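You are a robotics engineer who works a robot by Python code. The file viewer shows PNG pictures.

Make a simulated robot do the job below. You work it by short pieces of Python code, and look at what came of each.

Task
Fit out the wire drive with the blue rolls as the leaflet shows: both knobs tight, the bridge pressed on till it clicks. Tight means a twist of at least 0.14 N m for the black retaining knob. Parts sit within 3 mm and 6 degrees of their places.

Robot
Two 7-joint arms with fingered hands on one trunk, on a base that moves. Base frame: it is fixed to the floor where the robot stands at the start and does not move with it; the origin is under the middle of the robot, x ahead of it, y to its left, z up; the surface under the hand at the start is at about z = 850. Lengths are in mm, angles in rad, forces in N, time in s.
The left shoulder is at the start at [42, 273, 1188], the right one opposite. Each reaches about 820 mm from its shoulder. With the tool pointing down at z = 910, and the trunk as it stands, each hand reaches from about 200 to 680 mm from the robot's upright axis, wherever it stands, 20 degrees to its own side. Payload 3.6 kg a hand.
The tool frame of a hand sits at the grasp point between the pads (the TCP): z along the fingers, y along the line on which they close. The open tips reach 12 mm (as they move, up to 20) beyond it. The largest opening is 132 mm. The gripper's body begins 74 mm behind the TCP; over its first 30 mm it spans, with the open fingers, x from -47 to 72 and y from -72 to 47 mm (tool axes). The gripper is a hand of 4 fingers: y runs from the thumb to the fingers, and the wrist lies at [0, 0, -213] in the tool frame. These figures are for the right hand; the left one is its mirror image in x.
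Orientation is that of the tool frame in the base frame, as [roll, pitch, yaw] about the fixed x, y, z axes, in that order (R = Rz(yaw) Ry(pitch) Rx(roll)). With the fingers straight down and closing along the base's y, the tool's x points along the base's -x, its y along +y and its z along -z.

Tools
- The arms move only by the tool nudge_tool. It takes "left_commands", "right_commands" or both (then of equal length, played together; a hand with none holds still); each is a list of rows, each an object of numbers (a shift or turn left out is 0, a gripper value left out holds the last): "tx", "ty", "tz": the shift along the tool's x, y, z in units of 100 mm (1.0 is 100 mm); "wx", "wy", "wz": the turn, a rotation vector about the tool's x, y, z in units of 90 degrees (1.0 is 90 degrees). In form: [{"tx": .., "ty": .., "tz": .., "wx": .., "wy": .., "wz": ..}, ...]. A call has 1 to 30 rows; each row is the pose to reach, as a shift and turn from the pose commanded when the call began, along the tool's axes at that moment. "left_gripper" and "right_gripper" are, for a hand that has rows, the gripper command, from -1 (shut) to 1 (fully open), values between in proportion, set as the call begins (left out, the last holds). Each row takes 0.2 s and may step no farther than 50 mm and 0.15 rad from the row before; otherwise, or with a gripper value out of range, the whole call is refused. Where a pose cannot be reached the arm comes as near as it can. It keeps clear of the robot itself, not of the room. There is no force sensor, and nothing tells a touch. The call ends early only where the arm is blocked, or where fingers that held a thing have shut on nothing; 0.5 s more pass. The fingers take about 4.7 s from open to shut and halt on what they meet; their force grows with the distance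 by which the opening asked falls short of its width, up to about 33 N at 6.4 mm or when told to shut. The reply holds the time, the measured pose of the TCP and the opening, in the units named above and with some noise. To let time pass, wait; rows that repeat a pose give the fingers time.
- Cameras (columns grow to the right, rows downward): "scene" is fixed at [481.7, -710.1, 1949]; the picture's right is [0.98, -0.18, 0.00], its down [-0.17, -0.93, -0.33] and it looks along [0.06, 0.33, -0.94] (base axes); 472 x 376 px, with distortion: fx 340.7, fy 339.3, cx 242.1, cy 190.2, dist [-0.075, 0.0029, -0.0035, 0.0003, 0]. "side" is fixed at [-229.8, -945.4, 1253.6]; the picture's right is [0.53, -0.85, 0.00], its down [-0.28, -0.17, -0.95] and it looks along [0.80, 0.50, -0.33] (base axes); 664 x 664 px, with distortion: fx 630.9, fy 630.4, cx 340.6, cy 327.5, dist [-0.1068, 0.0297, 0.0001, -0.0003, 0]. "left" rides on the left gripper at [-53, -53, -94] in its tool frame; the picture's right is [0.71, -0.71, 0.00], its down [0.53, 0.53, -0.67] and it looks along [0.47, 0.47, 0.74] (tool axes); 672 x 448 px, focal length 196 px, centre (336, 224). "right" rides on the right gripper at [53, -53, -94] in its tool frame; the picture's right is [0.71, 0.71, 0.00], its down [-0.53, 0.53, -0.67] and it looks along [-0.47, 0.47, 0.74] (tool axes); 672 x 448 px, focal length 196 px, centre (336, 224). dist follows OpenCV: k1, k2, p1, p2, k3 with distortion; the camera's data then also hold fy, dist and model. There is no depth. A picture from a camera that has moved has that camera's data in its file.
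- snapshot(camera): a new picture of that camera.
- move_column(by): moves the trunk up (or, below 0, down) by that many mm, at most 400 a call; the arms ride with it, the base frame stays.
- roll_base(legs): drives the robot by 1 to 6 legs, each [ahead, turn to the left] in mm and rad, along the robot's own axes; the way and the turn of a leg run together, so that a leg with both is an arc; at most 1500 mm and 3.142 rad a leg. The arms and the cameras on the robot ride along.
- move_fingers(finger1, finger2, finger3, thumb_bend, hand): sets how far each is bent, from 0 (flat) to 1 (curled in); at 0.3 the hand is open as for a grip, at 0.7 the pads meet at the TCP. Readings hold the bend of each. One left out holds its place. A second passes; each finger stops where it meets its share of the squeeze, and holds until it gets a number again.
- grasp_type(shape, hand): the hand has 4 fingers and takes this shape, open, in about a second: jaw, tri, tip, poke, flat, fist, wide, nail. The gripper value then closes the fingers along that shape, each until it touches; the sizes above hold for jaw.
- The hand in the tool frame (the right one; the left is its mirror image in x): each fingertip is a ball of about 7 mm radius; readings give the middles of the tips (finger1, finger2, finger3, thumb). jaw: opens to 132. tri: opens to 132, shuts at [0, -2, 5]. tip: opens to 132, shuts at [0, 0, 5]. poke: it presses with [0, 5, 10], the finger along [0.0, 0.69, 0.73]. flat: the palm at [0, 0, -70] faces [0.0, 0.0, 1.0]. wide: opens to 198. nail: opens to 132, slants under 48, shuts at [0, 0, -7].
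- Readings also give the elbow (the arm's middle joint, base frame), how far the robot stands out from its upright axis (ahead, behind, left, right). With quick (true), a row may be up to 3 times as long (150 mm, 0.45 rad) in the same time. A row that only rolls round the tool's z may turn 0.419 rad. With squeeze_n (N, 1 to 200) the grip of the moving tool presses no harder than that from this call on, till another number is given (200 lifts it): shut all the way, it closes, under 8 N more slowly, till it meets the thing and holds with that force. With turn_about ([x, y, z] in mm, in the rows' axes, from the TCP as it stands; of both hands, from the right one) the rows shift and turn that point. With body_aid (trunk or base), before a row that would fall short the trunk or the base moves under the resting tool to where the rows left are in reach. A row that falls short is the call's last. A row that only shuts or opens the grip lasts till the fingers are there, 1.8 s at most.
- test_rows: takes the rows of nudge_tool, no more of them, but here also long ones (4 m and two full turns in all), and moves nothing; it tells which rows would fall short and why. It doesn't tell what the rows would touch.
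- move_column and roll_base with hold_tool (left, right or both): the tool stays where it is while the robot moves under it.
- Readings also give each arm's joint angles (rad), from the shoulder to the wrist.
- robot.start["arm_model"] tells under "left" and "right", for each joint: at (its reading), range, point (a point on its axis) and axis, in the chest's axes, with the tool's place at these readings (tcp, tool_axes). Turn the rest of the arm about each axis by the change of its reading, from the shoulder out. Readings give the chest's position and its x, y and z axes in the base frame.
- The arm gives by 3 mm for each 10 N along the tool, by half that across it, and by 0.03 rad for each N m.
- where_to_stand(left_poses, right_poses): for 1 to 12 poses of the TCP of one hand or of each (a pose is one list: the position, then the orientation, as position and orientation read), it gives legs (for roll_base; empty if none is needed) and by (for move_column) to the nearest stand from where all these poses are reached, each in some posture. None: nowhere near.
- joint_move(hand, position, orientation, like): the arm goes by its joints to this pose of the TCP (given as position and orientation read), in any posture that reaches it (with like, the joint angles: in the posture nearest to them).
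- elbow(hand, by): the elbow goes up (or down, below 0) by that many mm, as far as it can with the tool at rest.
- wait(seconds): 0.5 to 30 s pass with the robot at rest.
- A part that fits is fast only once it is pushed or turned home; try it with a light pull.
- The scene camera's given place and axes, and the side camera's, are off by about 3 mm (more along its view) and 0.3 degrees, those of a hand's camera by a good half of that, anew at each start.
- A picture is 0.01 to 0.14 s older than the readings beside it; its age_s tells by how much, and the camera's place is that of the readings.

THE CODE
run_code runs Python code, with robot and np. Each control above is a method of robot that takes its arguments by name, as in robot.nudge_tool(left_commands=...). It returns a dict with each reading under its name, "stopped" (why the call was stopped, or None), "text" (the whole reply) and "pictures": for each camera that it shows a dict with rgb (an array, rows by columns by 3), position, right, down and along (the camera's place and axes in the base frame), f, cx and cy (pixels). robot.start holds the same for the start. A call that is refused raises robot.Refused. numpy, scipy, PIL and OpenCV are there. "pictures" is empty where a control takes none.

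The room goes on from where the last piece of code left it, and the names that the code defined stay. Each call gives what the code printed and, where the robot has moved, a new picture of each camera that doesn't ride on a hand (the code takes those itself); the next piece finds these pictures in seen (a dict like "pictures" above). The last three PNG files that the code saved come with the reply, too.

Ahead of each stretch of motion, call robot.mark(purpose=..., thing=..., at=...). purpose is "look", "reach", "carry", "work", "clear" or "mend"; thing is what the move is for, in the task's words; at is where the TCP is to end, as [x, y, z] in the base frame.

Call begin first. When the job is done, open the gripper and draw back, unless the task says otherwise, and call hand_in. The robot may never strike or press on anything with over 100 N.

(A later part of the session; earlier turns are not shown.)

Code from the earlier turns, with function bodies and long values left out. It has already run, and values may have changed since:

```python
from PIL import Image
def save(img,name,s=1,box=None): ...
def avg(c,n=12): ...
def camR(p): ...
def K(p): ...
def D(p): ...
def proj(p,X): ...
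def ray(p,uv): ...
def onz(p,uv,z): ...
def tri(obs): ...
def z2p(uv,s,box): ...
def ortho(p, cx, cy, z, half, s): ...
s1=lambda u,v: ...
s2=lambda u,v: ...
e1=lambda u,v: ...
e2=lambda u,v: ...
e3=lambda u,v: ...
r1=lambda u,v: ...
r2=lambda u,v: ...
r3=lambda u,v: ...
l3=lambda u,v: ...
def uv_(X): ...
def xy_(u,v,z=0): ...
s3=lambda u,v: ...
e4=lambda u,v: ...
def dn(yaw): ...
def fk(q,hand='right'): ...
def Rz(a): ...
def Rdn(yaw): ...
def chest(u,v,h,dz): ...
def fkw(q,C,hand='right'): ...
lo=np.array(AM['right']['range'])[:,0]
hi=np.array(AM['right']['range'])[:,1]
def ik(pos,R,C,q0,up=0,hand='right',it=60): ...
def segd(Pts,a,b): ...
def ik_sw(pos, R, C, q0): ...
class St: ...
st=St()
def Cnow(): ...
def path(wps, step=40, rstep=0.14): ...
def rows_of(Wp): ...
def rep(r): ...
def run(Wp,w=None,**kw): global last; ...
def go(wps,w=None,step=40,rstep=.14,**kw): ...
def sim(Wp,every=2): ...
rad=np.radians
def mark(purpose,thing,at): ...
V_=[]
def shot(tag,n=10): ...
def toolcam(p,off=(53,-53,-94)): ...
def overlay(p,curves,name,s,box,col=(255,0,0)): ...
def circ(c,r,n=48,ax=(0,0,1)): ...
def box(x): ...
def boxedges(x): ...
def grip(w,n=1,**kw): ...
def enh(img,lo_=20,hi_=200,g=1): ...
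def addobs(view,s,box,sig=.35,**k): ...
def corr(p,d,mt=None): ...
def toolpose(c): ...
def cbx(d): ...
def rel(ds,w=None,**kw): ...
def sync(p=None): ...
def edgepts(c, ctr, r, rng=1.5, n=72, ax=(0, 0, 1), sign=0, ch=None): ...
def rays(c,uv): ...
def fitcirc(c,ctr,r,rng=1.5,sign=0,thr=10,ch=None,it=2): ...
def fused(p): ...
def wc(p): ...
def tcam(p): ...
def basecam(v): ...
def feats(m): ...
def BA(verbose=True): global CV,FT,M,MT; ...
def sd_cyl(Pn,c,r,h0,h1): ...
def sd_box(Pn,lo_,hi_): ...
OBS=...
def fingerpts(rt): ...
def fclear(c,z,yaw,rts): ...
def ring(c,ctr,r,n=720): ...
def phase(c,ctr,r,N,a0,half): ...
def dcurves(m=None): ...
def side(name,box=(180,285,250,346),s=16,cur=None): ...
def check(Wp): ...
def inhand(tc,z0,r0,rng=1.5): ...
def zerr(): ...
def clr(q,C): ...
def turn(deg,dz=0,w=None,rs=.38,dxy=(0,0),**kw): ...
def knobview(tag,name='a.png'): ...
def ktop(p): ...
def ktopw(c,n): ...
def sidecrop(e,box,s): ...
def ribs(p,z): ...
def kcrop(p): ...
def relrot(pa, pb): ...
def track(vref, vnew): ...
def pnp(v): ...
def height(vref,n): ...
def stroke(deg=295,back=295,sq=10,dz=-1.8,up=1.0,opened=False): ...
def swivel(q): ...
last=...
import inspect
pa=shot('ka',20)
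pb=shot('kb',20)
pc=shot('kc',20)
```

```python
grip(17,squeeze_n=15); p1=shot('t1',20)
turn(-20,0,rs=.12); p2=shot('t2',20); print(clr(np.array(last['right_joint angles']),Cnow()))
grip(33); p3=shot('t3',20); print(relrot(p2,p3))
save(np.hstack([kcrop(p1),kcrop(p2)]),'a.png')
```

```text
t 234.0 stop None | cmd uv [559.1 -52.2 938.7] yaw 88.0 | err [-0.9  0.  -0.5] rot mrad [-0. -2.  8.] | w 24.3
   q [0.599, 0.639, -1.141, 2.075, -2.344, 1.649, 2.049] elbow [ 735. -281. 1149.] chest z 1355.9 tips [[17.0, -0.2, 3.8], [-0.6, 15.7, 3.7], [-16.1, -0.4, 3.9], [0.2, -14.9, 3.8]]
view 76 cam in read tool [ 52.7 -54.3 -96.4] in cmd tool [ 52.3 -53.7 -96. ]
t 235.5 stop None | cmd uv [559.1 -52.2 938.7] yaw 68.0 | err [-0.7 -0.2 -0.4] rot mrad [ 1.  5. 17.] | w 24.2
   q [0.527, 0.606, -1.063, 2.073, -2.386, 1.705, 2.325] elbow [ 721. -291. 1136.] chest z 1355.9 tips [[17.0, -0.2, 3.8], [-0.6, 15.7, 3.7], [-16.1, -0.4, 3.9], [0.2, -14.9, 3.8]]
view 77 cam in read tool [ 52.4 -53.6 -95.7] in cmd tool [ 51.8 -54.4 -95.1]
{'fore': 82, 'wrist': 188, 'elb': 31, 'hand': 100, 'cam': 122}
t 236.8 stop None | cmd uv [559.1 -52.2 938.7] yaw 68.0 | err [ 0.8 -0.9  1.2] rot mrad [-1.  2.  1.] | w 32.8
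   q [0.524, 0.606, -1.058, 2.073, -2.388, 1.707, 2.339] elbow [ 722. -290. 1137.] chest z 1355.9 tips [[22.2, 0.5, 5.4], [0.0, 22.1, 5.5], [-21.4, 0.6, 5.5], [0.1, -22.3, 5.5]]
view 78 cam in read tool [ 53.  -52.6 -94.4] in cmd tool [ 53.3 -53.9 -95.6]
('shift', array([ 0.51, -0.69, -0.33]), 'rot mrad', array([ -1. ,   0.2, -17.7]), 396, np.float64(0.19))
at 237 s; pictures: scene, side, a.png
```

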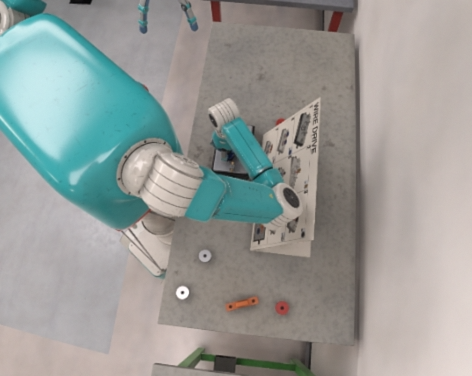

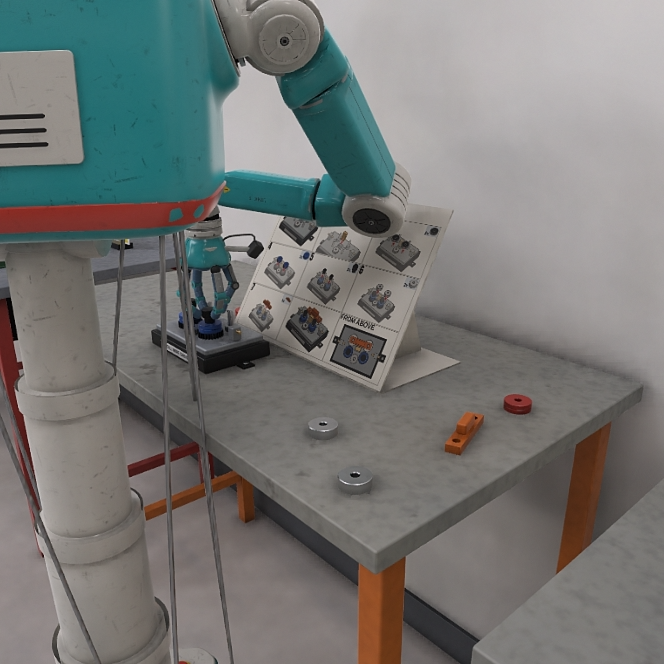

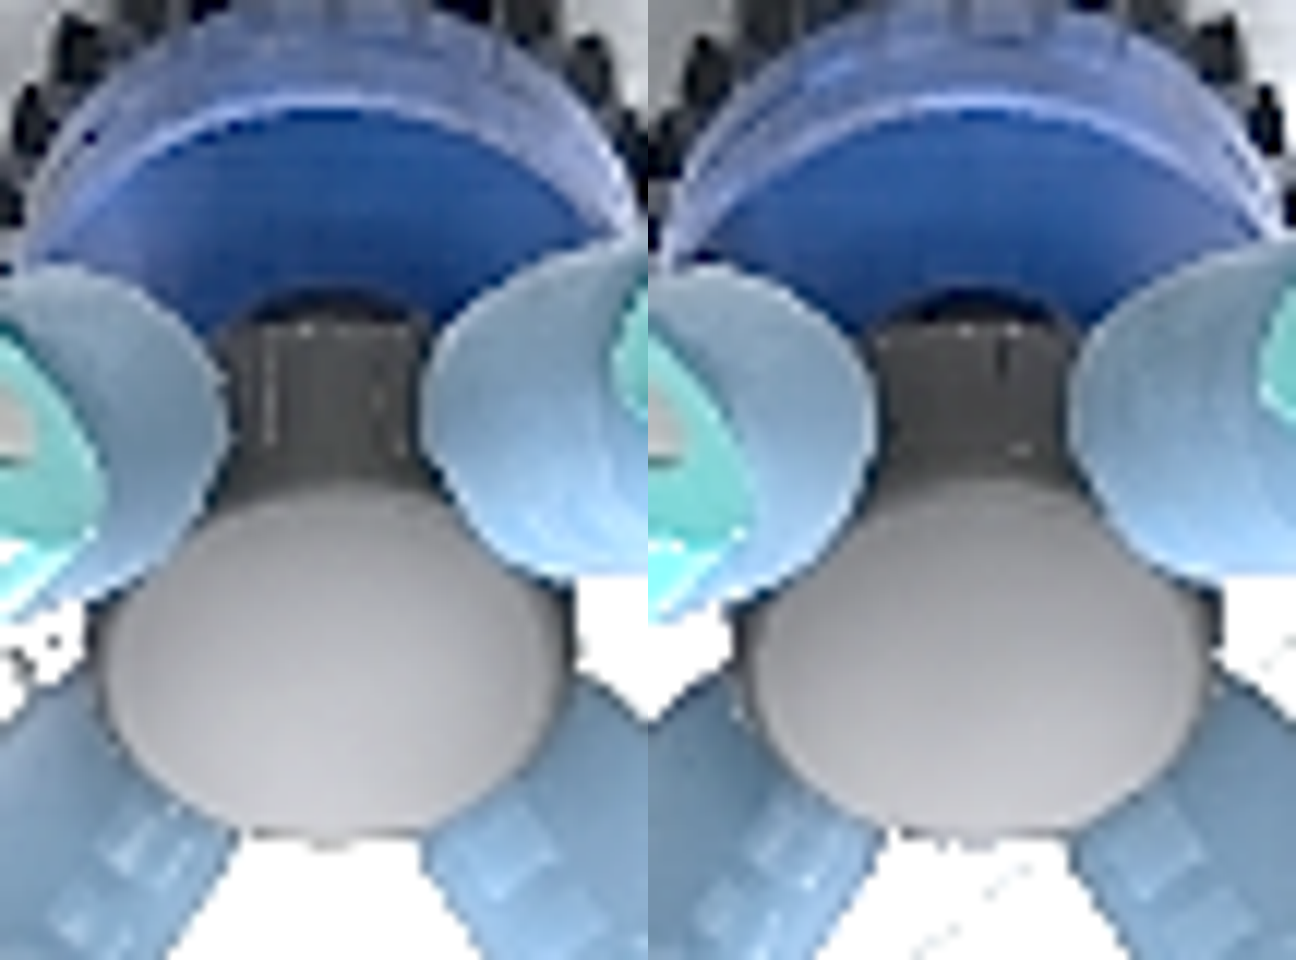

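```python
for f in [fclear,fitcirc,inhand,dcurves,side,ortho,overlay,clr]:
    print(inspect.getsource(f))
print(type(OBS), OBS if not hasattr(OBS,'shape') else OBS.shape) if not isinstance(OBS,dict) else print({k:np.shape(v) for k,v in OBS.items()})
```

```text
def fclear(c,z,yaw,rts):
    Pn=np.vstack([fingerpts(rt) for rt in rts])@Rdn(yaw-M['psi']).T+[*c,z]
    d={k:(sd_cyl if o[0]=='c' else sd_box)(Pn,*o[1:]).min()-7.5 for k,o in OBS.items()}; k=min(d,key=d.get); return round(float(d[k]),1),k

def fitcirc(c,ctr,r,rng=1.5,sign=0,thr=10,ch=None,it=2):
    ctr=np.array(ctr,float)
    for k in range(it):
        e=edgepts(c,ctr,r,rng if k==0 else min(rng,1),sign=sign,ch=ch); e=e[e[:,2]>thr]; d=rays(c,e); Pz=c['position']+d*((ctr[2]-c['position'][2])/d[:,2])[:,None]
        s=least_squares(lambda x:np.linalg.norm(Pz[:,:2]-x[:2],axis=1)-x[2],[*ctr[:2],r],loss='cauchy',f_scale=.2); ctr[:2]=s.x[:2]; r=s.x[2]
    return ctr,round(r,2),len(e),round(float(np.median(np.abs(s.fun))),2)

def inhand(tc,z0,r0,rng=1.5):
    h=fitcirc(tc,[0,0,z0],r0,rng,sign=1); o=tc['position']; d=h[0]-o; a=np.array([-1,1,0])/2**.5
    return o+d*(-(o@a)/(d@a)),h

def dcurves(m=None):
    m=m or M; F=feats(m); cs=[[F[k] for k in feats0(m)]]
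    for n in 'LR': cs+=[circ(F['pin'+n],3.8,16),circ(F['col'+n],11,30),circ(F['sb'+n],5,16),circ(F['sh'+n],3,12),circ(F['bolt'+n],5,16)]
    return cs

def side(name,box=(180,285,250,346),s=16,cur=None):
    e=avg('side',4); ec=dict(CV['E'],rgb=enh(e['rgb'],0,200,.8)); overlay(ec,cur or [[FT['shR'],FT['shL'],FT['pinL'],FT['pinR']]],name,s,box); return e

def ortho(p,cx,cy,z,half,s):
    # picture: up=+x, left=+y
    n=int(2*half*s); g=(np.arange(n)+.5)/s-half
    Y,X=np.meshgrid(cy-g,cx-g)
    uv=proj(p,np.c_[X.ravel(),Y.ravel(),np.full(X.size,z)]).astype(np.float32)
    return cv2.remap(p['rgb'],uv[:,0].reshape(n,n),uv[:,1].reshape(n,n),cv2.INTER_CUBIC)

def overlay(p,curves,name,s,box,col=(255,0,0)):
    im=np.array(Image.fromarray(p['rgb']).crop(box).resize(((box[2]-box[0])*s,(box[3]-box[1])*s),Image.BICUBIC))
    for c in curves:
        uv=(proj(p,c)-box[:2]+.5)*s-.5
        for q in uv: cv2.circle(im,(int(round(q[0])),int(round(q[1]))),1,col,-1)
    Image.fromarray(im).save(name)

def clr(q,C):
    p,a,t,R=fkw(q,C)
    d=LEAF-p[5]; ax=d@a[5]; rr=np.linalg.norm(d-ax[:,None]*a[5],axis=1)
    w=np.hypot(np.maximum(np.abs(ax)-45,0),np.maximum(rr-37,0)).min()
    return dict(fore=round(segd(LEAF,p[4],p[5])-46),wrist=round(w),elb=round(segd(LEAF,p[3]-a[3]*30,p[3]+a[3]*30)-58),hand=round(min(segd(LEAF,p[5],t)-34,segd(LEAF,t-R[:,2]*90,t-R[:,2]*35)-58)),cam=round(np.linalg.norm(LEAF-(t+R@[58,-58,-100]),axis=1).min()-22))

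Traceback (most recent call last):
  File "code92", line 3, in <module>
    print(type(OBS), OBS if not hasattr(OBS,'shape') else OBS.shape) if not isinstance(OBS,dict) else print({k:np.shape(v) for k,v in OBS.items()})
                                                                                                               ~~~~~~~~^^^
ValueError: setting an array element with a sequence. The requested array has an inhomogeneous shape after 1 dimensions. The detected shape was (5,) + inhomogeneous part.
at 237 s; pictures: none, as the robot has not moved
```

```python
print(OBS)
print([(i,v['tag']) for i,v in enumerate(V_)])
Image.fromarray(V_[78]['rgb']).resize((1344,896),Image.BICUBIC).save('a.png')
Image.fromarray(V_[75]['rgb']).resize((1344,896),Image.BICUBIC).save('b.png')
```

```text
{'pinion': ('c', (-33.8, 0), 17.5, 0, 10), 'pbolt': ('c', (-33.8, 0), 5, 0, 13), 'brass': ('b', (-6.3, -11, 0), (6.3, 11, 35.5)), 'sock': ('b', (-9.2, -13, 0), (9.2, 13, 9)), 'pinL': ('c', (20.7, 36), 5, 0, 38), 'colL': ('c', (20.7, 36), 11, 0, 10), 'shL': ('c', (-20.8, 36), 5, 0, 32), 'nozL': ('b', (-2.8, 64, 13.5), (2.8, 100, 19.5)), 'blkL': ('b', (-9, 75, 0), (9, 89, 25)), 'pinR': ('c', (20.7, -36), 5, 0, 38), 'colR': ('c', (20.7, -36), 11, 0, 10), 'shR': ('c', (-20.8, -36), 5, 0, 32), 'nozR': ('b', (-2.8, -100, 13.5), (2.8, -64, 19.5)), 'blkR': ('b', (-9, -89, 0), (9, -75, 25))}
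[(0, 'over'), (1, 'over'), (2, 'brass'), (3, 'brass2'), (4, 'brass3'), (5, 'sock1'), (6, 'sock2'), (7, 'sock3'), (8, 'sock4'), (9, 'afterbrass'), (10, 'g1a'), (11, 'g1b'), (12, 'g1c'), (13, 'g1d'), (14, 'gR1'), (15, 'gR2'), (16, 'gR3'), (17, 'gR4'), (18, 'g2a'), (19, 'g2b'), (20, 'g2c'), (21, 'gL1'), (22, 'gL2'), (23, 'gL3'), (24, 'gL4'), (25, 'gL5'), (26, 'b1a'), (27, 'b1b'), (28, 'bL1'), (29, 'bL2'), (30, 'bL3'), (31, 'bL4'), (32, 'b2a'), (33, 'b2b'), (34, 'bR1'), (35, 'bR2'), (36, 'bR3'), (37, 'bR4'), (38, 'k1a'), (39, 'k1b'), (40, 'kL1'), (41, 'kL2'), (42, 'kL3'), (43, 'kL4'), (44, 'kL5'), (45, 'kL6'), (46, 'kL7'), (47, 'kL8'), (48, 'kL9'), (49, 'ka'), (50, 'kb'), (51, 'kw'), (52, 'ko'), (53, 'ka'), (54, 'kb'), (55, 'ka'), (56, 'kb'), (57, 'ko'), (58, 'ka'), (59, 'kb'), (60, 'ko'), (61, 'k2a'), (62, 'k2b'), (63, 'kR1'), (64, 'k2on'), (65, 'k2s1'), (66, 'ka'), (67, 'kb'), (68, 'ka'), (69, 'kb'), (70, 'ka'), (71, 'kb'), (72, 'kc'), (73, 'ka'), (74, 'kb'), (75, 'kc'), (76, 't1'), (77, 't2'), (78, 't3')]
at 237 s; pictures: a.png, b.png
```

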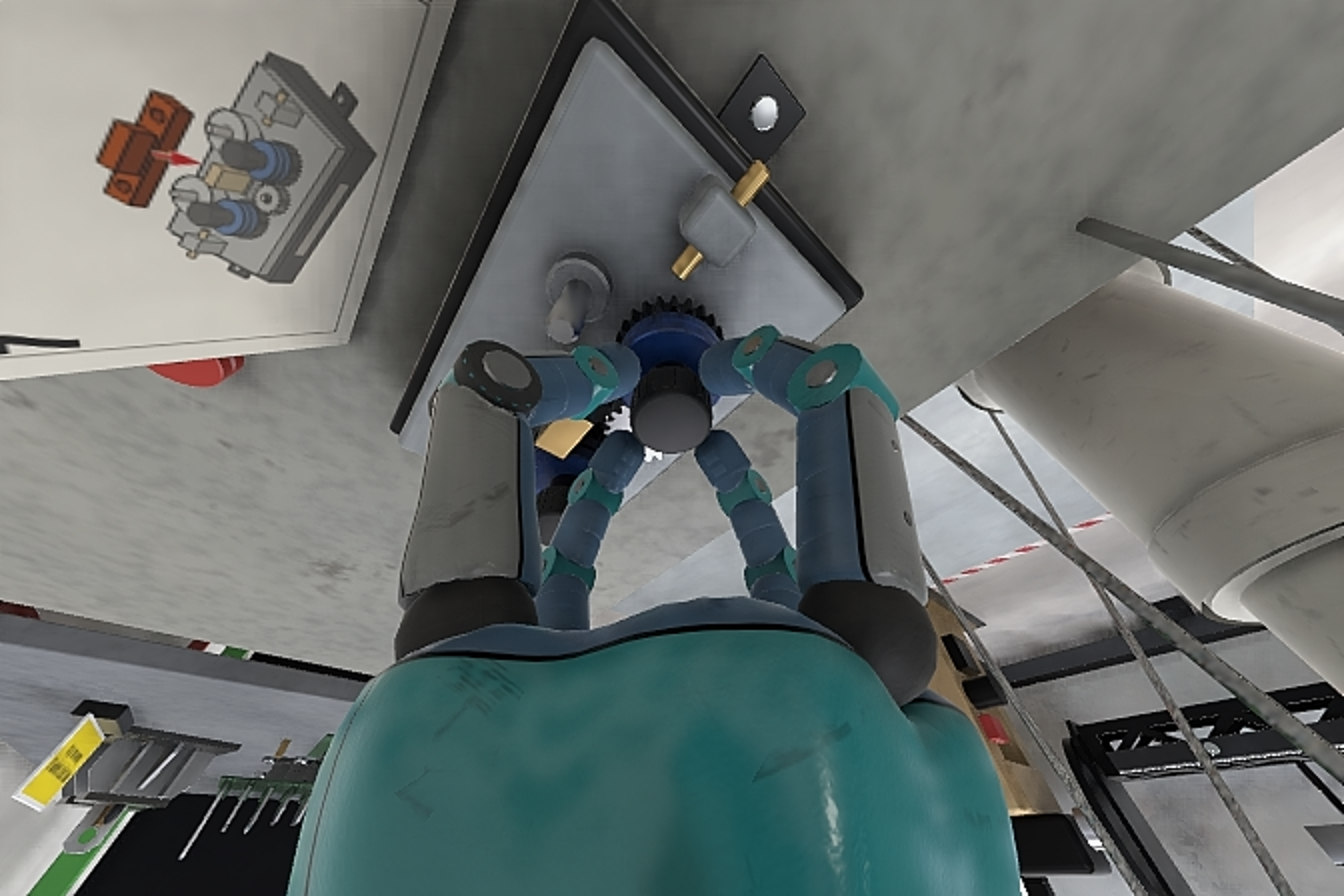

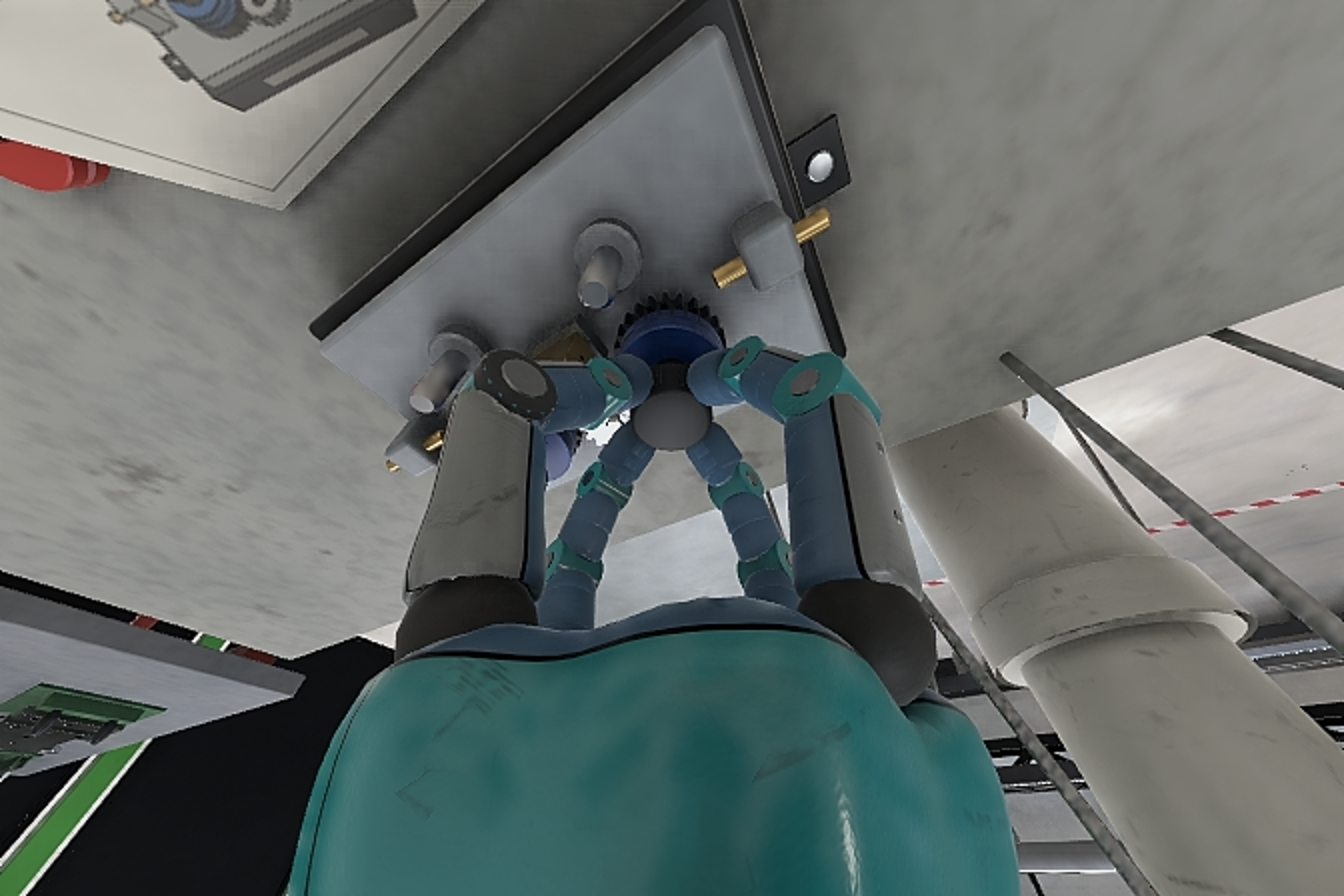

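```python
for n,sg in (('L',1),('R',-1)):
    c=(-20.4,35.9*sg)
    OBS['knob'+n]=('c',c,13,33,48.5); OBS['neck'+n]=('c',c,9,22,34); OBS['blue'+n]=('c',c,20,10,23); OBS['gear'+n]=('c',c,22,0,10)
for n,sg in (('L',1),('R',-1)):
    print(n)
    for y in range(90,271,5):
        print(y,[min((fclear((20.6,35.9*sg),z,rad(y),[rt]) for z in np.arange(23.5,60,3)),key=lambda a:a[0]) for rt in (25,29.5)])
print(lo,hi)
```

```text
L
90 [(-10.4, 'blueL'), (-12.0, 'blueL')]
95 [(-8.9, 'blueL'), (-10.4, 'blueL')]
100 [(-7.5, 'blueL'), (-8.8, 'blueL')]
105 [(-5.5, 'blueL'), (-6.0, 'blueL')]
110 [(-3.6, 'brass'), (-4.9, 'nozL')]
115 [(-6.6, 'brass'), (-6.7, 'brass')]
120 [(-8.9, 'brass'), (-9.1, 'brass')]
125 [(-11.0, 'brass'), (-11.5, 'brass')]
130 [(-13.5, 'brass'), (-13.5, 'brass')]
135 [(-11.2, 'brass'), (-13.4, 'brass')]
140 [(-8.9, 'blueL'), (-10.1, 'blueL')]
145 [(-9.8, 'blueL'), (-11.5, 'blueL')]
150 [(-11.0, 'knobL'), (-12.0, 'blueL')]
155 [(-14.2, 'knobL'), (-14.4, 'knobL')]
160 [(-14.7, 'knobL'), (-14.6, 'knobL')]
165 [(-14.7, 'knobL'), (-14.7, 'knobL')]
170 [(-14.7, 'knobL'), (-14.6, 'knobL')]
175 [(-12.2, 'knobL'), (-12.2, 'knobL')]
180 [(-10.4, 'blueL'), (-12.0, 'blueL')]
185 [(-8.9, 'blueL'), (-10.4, 'blueL')]
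190 [(-7.5, 'blueL'), (-8.8, 'blueL')]
195 [(-5.5, 'blueL'), (-6.0, 'blueL')]
200 [(-3.6, 'brass'), (-3.7, 'nozL')]
205 [(-6.6, 'brass'), (-6.7, 'brass')]
210 [(-8.9, 'brass'), (-9.1, 'brass')]
215 [(-11.0, 'brass'), (-11.5, 'brass')]
220 [(-13.5, 'brass'), (-13.5, 'brass')]
225 [(-11.2, 'brass'), (-13.4, 'brass')]
230 [(-8.9, 'brass'), (-10.0, 'brass')]
235 [(-9.2, 'blueL'), (-11.5, 'blueL')]
240 [(-10.9, 'knobL'), (-12.0, 'blueL')]
245 [(-13.9, 'knobL'), (-14.2, 'knobL')]
250 [(-14.2, 'knobL'), (-14.5, 'knobL')]
255 [(-14.2, 'knobL'), (-14.5, 'knobL')]
260 [(-14.1, 'knobL'), (-14.4, 'knobL')]
265 [(-11.9, 'knobL'), (-12.2, 'knobL')]
270 [(-9.7, 'blueL'), (-12.0, 'blueL')]
R
90 [(-10.4, 'blueR'), (-12.0, 'blueR')]
95 [(-8.9, 'blueR'), (-10.4, 'blueR')]
100 [(-10.3, 'brass'), (-12.3, 'brass')]
105 [(-13.2, 'brass'), (-13.6, 'brass')]
110 [(-11.7, 'brass'), (-12.2, 'brass')]
115 [(-9.6, 'brass'), (-9.8, 'brass')]
120 [(-7.4, 'brass'), (-7.5, 'brass')]
125 [(-4.6, 'brass'), (-4.6, 'brass')]
130 [(-4.7, 'blueR'), (-5.4, 'nozR')]
135 [(-7.2, 'blueR'), (-7.8, 'blueR')]
140 [(-8.9, 'blueR'), (-10.1, 'blueR')]
145 [(-9.8, 'blueR'), (-11.5, 'blueR')]
150 [(-11.0, 'knobR'), (-12.0, 'blueR')]
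155 [(-14.2, 'knobR'), (-14.4, 'knobR')]
160 [(-14.7, 'knobR'), (-14.6, 'knobR')]
165 [(-14.7, 'knobR'), (-14.7, 'knobR')]
170 [(-14.7, 'knobR'), (-14.6, 'knobR')]
175 [(-12.2, 'knobR'), (-12.2, 'knobR')]
180 [(-10.4, 'blueR'), (-12.0, 'blueR')]
185 [(-8.9, 'blueR'), (-10.4, 'blueR')]
190 [(-7.5, 'blueR'), (-9.4, 'brass')]
195 [(-9.4, 'brass'), (-11.6, 'brass')]
200 [(-7.9, 'brass'), (-10.7, 'brass')]
205 [(-7.4, 'brass'), (-9.5, 'brass')]
210 [(-5.6, 'brass'), (-7.3, 'brass')]
215 [(-3.4, 'brass'), (-4.6, 'brass')]
220 [(-3.8, 'blueR'), (-5.4, 'nozR')]
225 [(-6.0, 'blueR'), (-7.5, 'blueR')]
230 [(-8.0, 'blueR'), (-9.7, 'blueR')]
235 [(-9.2, 'blueR'), (-11.5, 'blueR')]
240 [(-10.9, 'knobR'), (-12.0, 'blueR')]
245 [(-13.9, 'knobR'), (-14.2, 'knobR')]
250 [(-14.2, 'knobR'), (-14.5, 'knobR')]
255 [(-14.2, 'knobR'), (-14.5, 'knobR')]
260 [(-14.1, 'knobR'), (-14.4, 'knobR')]
265 [(-11.9, 'knobR'), (-12.2, 'knobR')]
270 [(-9.7, 'blueR'), (-12.0, 'blueR')]
[-1.152 -0.401 -2.566  0.035 -2.862 -2.007 -3.002] [2.967 2.566 2.566 2.513 2.862 2.007 3.002]
at 237 s; pictures: none, as the robot has not moved
```

```python
seenk=set()
for i,v in enumerate(V_[:40]):
    r=v['rd']; print(i,v['tag'],r['right_shape'],r['right_width'],r['right_bend'],r['right_fingertips'],round(np.degrees(v['cmd'][1])))
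```

```text
0 over jaw 56.5 [0.54, 0.54, 0.54, 0.53] [[34.1, 0.2, 5.7], [0.4, 34.3, 5.1], [-33.7, -0.1, 5.0], [0.4, -34.3, 5.6]] 115
1 over jaw 56.5 [0.54, 0.54, 0.54, 0.53] [[34.1, 0.2, 5.7], [0.4, 34.3, 5.1], [-33.7, -0.1, 5.0], [0.4, -34.3, 5.6]] 115
2 brass jaw 56.5 [0.54, 0.54, 0.54, 0.53] [[34.1, 0.2, 5.7], [0.4, 34.3, 5.1], [-33.7, -0.1, 5.0], [0.4, -34.3, 5.6]] 141
3 brass2 jaw 43.8 [0.59, 0.59, 0.59, 0.57] [[25.8, -0.4, 5.1], [0.2, 25.4, 3.9], [-25.9, 0.0, 4.5], [-0.6, -26.0, 4.1]] 138
4 brass3 jaw 22.2 [0.68, 0.69, 0.69, 0.59] [[10.3, -0.6, 5.5], [0.6, 8.9, 3.5], [-9.9, -0.8, 4.7], [0.1, -21.0, 2.9]] 138
5 sock1 jaw 22.3 [0.68, 0.69, 0.69, 0.59] [[10.3, -0.6, 5.5], [-0.2, 8.9, 4.7], [-9.9, -0.8, 4.7], [0.1, -21.0, 2.9]] 164
6 sock2 jaw 21.9 [0.68, 0.69, 0.69, 0.6] [[10.3, -0.6, 5.5], [-0.2, 8.9, 4.7], [-9.9, -0.8, 4.7], [-0.3, -21.7, 4.1]] 164
7 sock3 jaw 21.9 [0.68, 0.69, 0.69, 0.6] [[10.3, -0.6, 5.5], [-0.2, 8.9, 4.7], [-9.9, -0.8, 4.7], [-0.3, -21.7, 4.1]] 164
8 sock4 jaw 22.2 [0.68, 0.69, 0.69, 0.6] [[10.3, -0.6, 5.5], [-0.2, 8.9, 4.7], [-9.9, -0.8, 4.7], [0.1, -20.5, 2.7]] 164
9 afterbrass jaw 62.9 [0.51, 0.51, 0.51, 0.51] [[38.0, -0.6, 5.1], [-0.6, 37.8, 5.5], [-38.3, 0.6, 4.8], [-0.1, -36.9, 4.4]] 164
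10 g1a jaw 62.9 [0.51, 0.51, 0.51, 0.51] [[38.0, -0.6, 5.1], [0.2, 38.2, 4.4], [-38.3, 0.6, 4.8], [-0.1, -36.9, 4.4]] 208
11 g1b jaw 62.9 [0.51, 0.51, 0.51, 0.51] [[38.0, -0.6, 5.1], [0.2, 38.2, 4.4], [-38.3, 0.6, 4.8], [-0.1, -36.9, 4.4]] 208
12 g1c jaw 50.8 [0.57, 0.57, 0.57, 0.54] [[28.1, -0.1, 3.7], [-0.3, 27.9, 4.3], [-28.6, -0.5, 3.6], [0.2, -31.3, 4.6]] 208
13 g1d jaw 38.6 [0.59, 0.59, 0.59, 0.59] [[25.0, 0.7, 5.3], [-0.3, 25.5, 5.8], [-24.8, -0.3, 4.9], [-0.6, -24.7, 5.2]] 208
14 gR1 jaw 38.6 [0.59, 0.59, 0.59, 0.59] [[25.0, 0.7, 5.3], [-0.3, 25.5, 5.8], [-24.8, -0.3, 4.9], [-0.6, -24.7, 5.2]] 188
15 gR2 jaw 38.6 [0.59, 0.59, 0.59, 0.59] [[25.0, 0.7, 5.3], [-0.3, 25.5, 5.8], [-24.8, -0.3, 4.9], [-0.6, -24.7, 5.2]] 188
16 gR3 jaw 39.2 [0.6, 0.59, 0.59, 0.58] [[24.1, 0.0, 3.5], [-0.3, 25.5, 5.8], [-25.8, 0.0, 4.6], [-0.6, -24.7, 5.2]] 188
17 gR4 jaw 47.2 [0.56, 0.56, 0.56, 0.56] [[30.0, 0.0, 4.0], [-0.1, 29.9, 5.4], [-30.5, -0.3, 4.6], [-0.4, -30.1, 4.5]] 188
18 g2a jaw 56.5 [0.53, 0.53, 0.53, 0.53] [[35.4, 0.4, 5.1], [-0.7, 34.5, 5.2], [-35.1, -0.5, 4.7], [0.0, -34.6, 4.8]] 208
19 g2b jaw 43.1 [0.59, 0.59, 0.59, 0.57] [[26.6, 0.0, 3.1], [0.0, 25.8, 3.8], [-24.9, 0.4, 3.8], [-0.1, -25.3, 4.2]] 208
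20 g2c jaw 42.7 [0.59, 0.59, 0.59, 0.57] [[26.6, 0.0, 3.1], [0.0, 25.8, 3.8], [-24.9, 0.4, 3.8], [-0.1, -25.3, 4.2]] 208
21 gL1 jaw 42.5 [0.59, 0.59, 0.59, 0.57] [[26.6, 0.0, 3.1], [0.0, 25.8, 3.8], [-24.9, 0.4, 3.8], [-0.1, -25.3, 4.2]] 144
22 gL2 jaw 42.2 [0.59, 0.59, 0.59, 0.57] [[26.6, 0.0, 3.1], [0.0, 25.8, 3.8], [-24.9, 0.4, 3.8], [-0.1, -25.3, 4.2]] 144
23 gL3 jaw 42.7 [0.6, 0.59, 0.59, 0.57] [[26.6, 0.0, 3.1], [0.0, 25.8, 3.8], [-24.9, 0.4, 3.8], [-0.1, -25.3, 4.2]] 144
24 gL4 jaw 42.4 [0.59, 0.59, 0.59, 0.57] [[26.6, 0.0, 3.1], [0.0, 25.8, 3.8], [-24.9, 0.4, 3.8], [-0.1, -25.3, 4.2]] 144
25 gL5 jaw 48.3 [0.55, 0.55, 0.55, 0.56] [[31.2, -0.8, 4.8], [0.2, 31.2, 5.1], [-31.2, -0.1, 4.4], [-0.8, -31.5, 4.7]] 144
26 b1a jaw 55.1 [0.53, 0.53, 0.53, 0.53] [[34.2, 0.2, 5.2], [0.1, 35.6, 5.1], [-34.6, 0.4, 5.4], [-0.1, -35.5, 4.2]] 144
27 b1b jaw 38.0 [0.6, 0.6, 0.6, 0.59] [[24.5, 0.5, 4.1], [0.1, 23.9, 3.8], [-22.4, 0.0, 4.5], [0.0, -24.3, 3.8]] 144
28 bL1 jaw 37.0 [0.6, 0.6, 0.61, 0.59] [[24.5, 0.5, 4.1], [0.1, 23.9, 3.8], [-22.4, 0.0, 4.5], [-0.3, -22.5, 5.3]] 144
29 bL2 jaw 37.3 [0.6, 0.6, 0.61, 0.59] [[24.5, 0.5, 4.1], [0.1, 23.9, 3.8], [-22.4, 0.0, 4.5], [0.0, -22.7, 4.3]] 144
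30 bL3 jaw 37.3 [0.6, 0.6, 0.61, 0.59] [[24.5, 0.5, 4.1], [0.1, 23.9, 3.8], [-22.4, 0.0, 4.5], [0.0, -22.7, 4.3]] 144
31 bL4 jaw 48.0 [0.56, 0.56, 0.57, 0.56] [[30.4, 0.5, 4.7], [0.1, 30.5, 4.7], [-29.2, -0.5, 4.8], [0.0, -29.0, 4.9]] 144
32 b2a jaw 57.3 [0.53, 0.53, 0.53, 0.53] [[35.2, 0.1, 5.4], [-0.4, 33.9, 4.7], [-35.3, 0.3, 5.1], [-0.4, -34.3, 5.7]] 208
33 b2b jaw 39.6 [0.61, 0.6, 0.6, 0.58] [[23.6, -0.9, 4.3], [0.0, 23.1, 3.4], [-23.9, 0.1, 4.6], [0.0, -24.0, 4.8]] 208
34 bR1 jaw 40.0 [0.61, 0.61, 0.61, 0.58] [[23.6, -0.9, 4.3], [0.0, 23.1, 3.4], [-23.9, 0.1, 4.6], [-0.5, -23.4, 4.5]] 187
35 bR2 jaw 40.0 [0.61, 0.61, 0.61, 0.58] [[23.6, -0.9, 4.3], [0.0, 23.1, 3.4], [-23.1, 0.1, 3.2], [-0.5, -23.4, 4.5]] 187
36 bR3 jaw 40.0 [0.61, 0.61, 0.61, 0.58] [[23.6, -0.9, 4.3], [0.0, 23.1, 3.4], [-23.1, 0.1, 3.2], [-0.5, -23.4, 4.5]] 187
37 bR4 jaw 45.9 [0.57, 0.56, 0.57, 0.56] [[28.6, -0.3, 4.5], [-0.3, 29.8, 5.2], [-29.2, 0.1, 5.0], [-0.7, -29.2, 5.0]] 187
38 k1a jaw 46.2 [0.56, 0.56, 0.56, 0.56] [[28.6, -0.3, 4.5], [-0.2, 28.9, 4.4], [-29.2, 0.1, 5.0], [-0.7, -29.2, 5.0]] 285
39 k1b jaw 25.4 [0.65, 0.65, 0.64, 0.62] [[16.7, -0.2, 4.0], [-0.3, 17.1, 3.5], [-17.5, -0.6, 5.1], [-0.1, -17.9, 3.8]] 285
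at 237 s; pictures: none, as the robot has not moved
```

```python
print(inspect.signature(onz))
for v,pts in ((78,[(348,344),(456,2)]),(75,[(283,209),(504,1)])):
    for q in pts: print(v,uv_(onz(wc(V_[v]),(np.array(q)+.5)/2-.5,852.5)).round(1))
print(uv_(FT['pinL']),uv_(FT['pinR']))
# left edge of leaflet -> slope, taking its v from the corner
for v,q in ((78,(2,381)),(75,(2,139))):
    o,d=ray(wc(V_[v]),(np.array(q)+.5)/2-.5); o=uv_(o); d=uv_(d)
    for vv in (62,66,70): print(v,(o+d*(vv-o[1])/d[1]).round(1))
def fingerpts4(rts):
    out=[]
    for i,(d,rt) in enumerate(zip([(1,0),(0,1),(-1,0),(0,-1)],rts)):
        if rt<45: J=np.array([(rt,5),(rt+13,-6),(48.7+.72*(rt-25),-31),(34,-72)] if i<3 else [(rt,5),(rt+6.5,-9),(46+.72*(rt-25),-31),(34,-72)])
        else:
            z=np.interp(rt,[73,96,105],[5,-10,-19]); J=np.linspace((rt,z),(34,-72),4)
        L=np.vstack([np.linspace(J[k],J[k+1],8) for k in range(3)]); out.append(np.c_[L[:,0]*d[0],L[:,0]*d[1],L[:,1]])
    return out
def fclear4(c,zs,yaw,rts):
    res=[]
    for P in fingerpts4(rts):
        Pn=np.vstack([P@Rdn(yaw-M['psi']).T+[*c,z] for z in zs])
        d={k:(sd_cyl if o[0]=='c' else sd_box)(Pn,*o[1:]).min()-7.5 for k,o in OBS.items()}
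        d['leaf']=((669+(Pn[:,2]+891.1-850)*150/262-(Pn[:,0]+579.6))*np.cos(rad(29.8))).min()-7.5
        k=min(d,key=d.get); res.append((round(float(d[k]),1),k))
    return res
for n,sg in (('L',1),('R',-1)):
    for y in range(135,200,5): print(n,y,fclear4((20.6,35.9*sg),np.arange(23.5,60,3),rad(y),(96,30,96,30)))
```

```text
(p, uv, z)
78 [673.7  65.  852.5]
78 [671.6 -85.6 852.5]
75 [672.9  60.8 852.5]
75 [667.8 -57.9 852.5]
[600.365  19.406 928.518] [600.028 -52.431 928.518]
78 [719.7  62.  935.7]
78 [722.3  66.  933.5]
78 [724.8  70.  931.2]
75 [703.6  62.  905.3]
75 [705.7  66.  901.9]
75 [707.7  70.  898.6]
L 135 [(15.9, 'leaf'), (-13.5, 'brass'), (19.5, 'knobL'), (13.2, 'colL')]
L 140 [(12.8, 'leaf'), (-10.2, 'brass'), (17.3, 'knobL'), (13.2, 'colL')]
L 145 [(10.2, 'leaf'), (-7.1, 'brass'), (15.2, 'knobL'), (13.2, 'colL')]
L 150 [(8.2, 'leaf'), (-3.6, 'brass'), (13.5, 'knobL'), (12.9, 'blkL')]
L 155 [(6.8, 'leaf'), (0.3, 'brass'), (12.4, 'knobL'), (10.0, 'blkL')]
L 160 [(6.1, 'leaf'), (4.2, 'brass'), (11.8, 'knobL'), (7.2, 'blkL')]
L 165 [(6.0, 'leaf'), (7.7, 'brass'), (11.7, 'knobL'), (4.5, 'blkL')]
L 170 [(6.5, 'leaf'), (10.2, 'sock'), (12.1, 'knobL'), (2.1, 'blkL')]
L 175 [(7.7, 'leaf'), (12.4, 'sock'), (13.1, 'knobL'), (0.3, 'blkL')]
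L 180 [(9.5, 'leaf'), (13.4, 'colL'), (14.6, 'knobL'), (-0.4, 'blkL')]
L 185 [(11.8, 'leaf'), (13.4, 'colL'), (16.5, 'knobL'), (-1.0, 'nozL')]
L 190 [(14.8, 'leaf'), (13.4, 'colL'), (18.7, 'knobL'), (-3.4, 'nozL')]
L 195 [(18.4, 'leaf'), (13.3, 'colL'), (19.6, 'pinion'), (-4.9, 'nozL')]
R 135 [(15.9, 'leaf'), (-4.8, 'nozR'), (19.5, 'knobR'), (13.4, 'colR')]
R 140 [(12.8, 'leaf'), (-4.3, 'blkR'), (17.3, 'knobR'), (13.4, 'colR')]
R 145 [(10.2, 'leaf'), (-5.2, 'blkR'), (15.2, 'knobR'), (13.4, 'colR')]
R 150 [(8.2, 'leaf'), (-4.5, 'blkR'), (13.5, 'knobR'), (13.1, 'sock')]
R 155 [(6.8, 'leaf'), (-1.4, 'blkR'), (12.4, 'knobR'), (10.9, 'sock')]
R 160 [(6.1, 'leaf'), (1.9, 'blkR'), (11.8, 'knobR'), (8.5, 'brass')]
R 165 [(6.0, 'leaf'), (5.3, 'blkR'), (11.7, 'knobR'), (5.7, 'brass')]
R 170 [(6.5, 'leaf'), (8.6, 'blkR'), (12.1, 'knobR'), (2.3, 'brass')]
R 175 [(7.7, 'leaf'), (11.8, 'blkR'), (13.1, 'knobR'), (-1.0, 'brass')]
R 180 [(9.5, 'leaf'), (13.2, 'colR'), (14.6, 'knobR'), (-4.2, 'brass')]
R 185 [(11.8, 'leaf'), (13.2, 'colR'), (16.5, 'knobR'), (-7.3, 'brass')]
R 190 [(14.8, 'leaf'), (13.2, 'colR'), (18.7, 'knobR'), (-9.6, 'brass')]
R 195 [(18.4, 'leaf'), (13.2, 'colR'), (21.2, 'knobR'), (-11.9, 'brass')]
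at 237 s; pictures: none, as the robot has not moved
```

```python
mark('clear','black retaining knob',st.p+[0,0,38])
rel([(0,0,6,3),(0,0,20,10),(0,0,32,17),(0,0,38,21)])
last=robot.elbow(hand='right',by=1320-last['right_elbow'][2]); rep(last)
for y in (170,200,230):
    tgt=np.r_[FT['sil1'][:2],893]
    Wp=path([(xy_(555,-130,990),rad(89+(y-89)*.3)),(xy_(535,-330,950),rad(y-15)),(tgt,rad(y))]); print(y,len(Wp)); sim(Wp,3)
```

```text
t 238.2 stop None | cmd uv [559.1 -52.2 976.7] yaw 89.0 | err [-0.7  0.8 -0.7] rot mrad [ 1.  4. -2.] | w 35.1
   q [0.634, 0.648, -1.08, 2.155, -2.269, 1.738, 2.079] elbow [ 740. -273. 1163.] chest z 1355.9 tips [[22.6, -0.1, 5.6], [0.4, 22.9, 4.5], [-23.0, 0.6, 5.5], [-0.4, -22.7, 4.7]]
t 239.7 stop None | cmd uv [559.1 -52.2 976.7] yaw 89.0 | err [-0.6  0.6 -0.3] rot mrad [ 1.  3. -2.] | w 35.2
   q [1.265, 0.749, -1.752, 2.168, -2.039, 1.18, 2.447] elbow [ 783. -186. 1311.] chest z 1355.2 tips [[22.6, -0.1, 5.6], [0.4, 22.9, 4.5], [-23.0, 0.6, 5.5], [-0.4, -22.7, 4.7]]
170 13
0 [559. -61. 980.] [ 1.27  0.77 -1.77  2.21 -2.06  1.18  2.41] 0.0 elb [ 788. -188. 1316.] {'fore': 136, 'wrist': 216, 'elb': 124, 'hand': 120, 'cam': 124}
3 [ 555. -128.  990.] [ 1.28  0.87 -1.9   2.43 -2.21  1.18  2.22] 0.0 elb [ 802. -213. 1329.] {'fore': 142, 'wrist': 229, 'elb': 137, 'hand': 128, 'cam': 125}
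6 [ 546. -229.  978.] [ 1.58  0.51 -2.57  2.51 -2.74  0.88  2.58] 28.7 elb [ 739. -110. 1369.] {'fore': 176, 'wrist': 208, 'elb': 198, 'hand': 115, 'cam': 114}
9 [ 535. -333.  949.] [ 1.16  0.61 -2.57  2.51 -2.86  1.2   2.07] 52.4 elb [ 768. -186. 1256.] {'fore': 104, 'wrist': 216, 'elb': 87, 'hand': 113, 'cam': 124}
12 [ 527. -392.  893.] [ 0.96  0.54 -2.57  2.44 -2.86  1.35  1.83] 71.1 elb [ 747. -210. 1195.] {'fore': 101, 'wrist': 231, 'elb': 43, 'hand': 121, 'cam': 144}
right hand would fall short: row 6, 7, 8, 9, 10, 11, 12, 13 (row 6: joint 4 at its end (1 is at the shoulder); short by 31.0 mm and 0.105 rad; another posture of the arm reaches the last pose; with body_aid the robot looks for a place from which the rows are in reach)
right fingertips at the last pose, as now bent (base frame): [[417.0, -529.0, 888.0], [391.0, -547.0, 888.0], [372.0, -521.0, 888.0], [399.0, -502.0, 888.0]]
200 16
0 [559. -59. 979.] [ 1.27  0.77 -1.77  2.2  -2.06  1.17  2.4 ] 0.0 elb [ 788. -187. 1316.] {'fore': 136, 'wrist': 215, 'elb': 124, 'hand': 119, 'cam': 124}
3 [ 556. -110.  989.] [ 1.31  0.84 -1.88  2.38 -2.16  1.16  2.16] 0.0 elb [ 798. -203. 1332.] {'fore': 145, 'wrist': 226, 'elb': 140, 'hand': 126, 'cam': 124}
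6 [ 552. -174.  987.] [ 1.92  0.18 -2.57  2.51 -2.86  0.67  3.  ] 46.2 elb [ 628.  -43. 1446.] {'fore': 252, 'wrist': 240, 'elb': 309, 'hand': 157, 'cam': 156}
9 [ 544. -247.  975.] [ 1.96 -0.25 -2.57  2.51 -2.86  0.73  3.  ] 65.0 elb [ 503.  -13. 1402.] {'fore': 279, 'wrist': 267, 'elb': 347, 'hand': 168, 'cam': 188}
12 [ 535. -330.  950.] [ 1.9  -0.4  -2.57  2.51 -2.86  0.75  3.  ] 133.2 elb [ 467.  -16. 1367.] {'fore': 287, 'wrist': 275, 'elb': 351, 'hand': 176, 'cam': 199}
15 [ 527. -392.  893.] [ 1.73 -0.4  -2.57  2.51 -2.86  0.84  2.42] 151.5 elb [ 481.  -18. 1328.] {'fore': 295, 'wrist': 283, 'elb': 315, 'hand': 199, 'cam': 248}
right hand would fall short: row 7, 8, 9, 10, 11, 12, 13, 14, 15, 16 (row 7: joint 4 at its end (1 is at the shoulder); short by 7.0 mm and 0.035 rad; another posture of the arm reaches the last pose; with body_aid the robot looks for a place from which the rows are in reach)
right fingertips at the last pose, as now bent (base frame): [[416.0, -517.0, 888.0], [403.0, -546.0, 888.0], [373.0, -532.0, 888.0], [387.0, -503.0, 888.0]]
230 20
0 [559. -58. 979.] [ 1.27  0.76 -1.77  2.19 -2.05  1.17  2.4 ] 0.0 elb [ 787. -186. 1316.] {'fore': 136, 'wrist': 215, 'elb': 123, 'hand': 119, 'cam': 123}
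3 [557. -97. 988.] [ 1.31  0.82 -1.86  2.33 -2.13  1.15  2.13] 0.0 elb [ 795. -196. 1333.] {'fore': 146, 'wrist': 224, 'elb': 140, 'hand': 125, 'cam': 122}
6 [ 554. -143.  990.] [ 1.34  0.86 -2.    2.47 -2.27  1.13  1.86] 0.0 elb [ 800. -205. 1342.] {'fore': 150, 'wrist': 232, 'elb': 152, 'hand': 129, 'cam': 130}
9 [ 550. -191.  985.] [ 2.   -0.   -2.57  2.51 -2.86  0.65  2.8 ] 41.3 elb [ 568.  -25. 1446.] {'fore': 267, 'wrist': 255, 'elb': 340, 'hand': 163, 'cam': 180}
12 [ 545. -244.  975.] [ 1.97 -0.27 -2.57  2.51 -2.86  0.73  2.63] 63.5 elb [ 498.  -14. 1403.] {'fore': 280, 'wrist': 267, 'elb': 351, 'hand': 167, 'cam': 209}
15 [ 538. -306.  958.] [ 1.92 -0.4  -2.57  2.51 -2.86  0.88  2.55] 89.2 elb [ 466.  -16. 1372.] {'fore': 286, 'wrist': 274, 'elb': 355, 'hand': 172, 'cam': 230}
18 [ 528. -380.  905.] [ 1.76 -0.4  -2.57  2.51 -2.86  0.83  1.95] 140.1 elb [ 479.  -18. 1333.] {'fore': 294, 'wrist': 282, 'elb': 320, 'hand': 196, 'cam': 279}
19 [ 527. -392.  893.] [ 1.73 -0.4  -2.57  2.51 -2.86  0.84  1.9 ] 151.5 elb [ 481.  -18. 1328.] {'fore': 295, 'wrist': 283, 'elb': 315, 'hand': 199, 'cam': 285}
right hand would fall short: row 9, 10, 11, 12, 13, 14, 15, 16, 17, 18, 19, 20 (row 9: joint 3, 4 at its end (1 is at the shoulder); short by 5.0 mm and 0.035 rad; another posture of the arm reaches the last pose; with body_aid the robot looks for a place from which the rows are in reach)
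right fingertips at the last pose, as now bent (base frame): [[409.0, -507.0, 888.0], [412.0, -539.0, 888.0], [380.0, -542.0, 888.0], [377.0, -510.0, 888.0]]
at 240 s; pictures: scene, side
```

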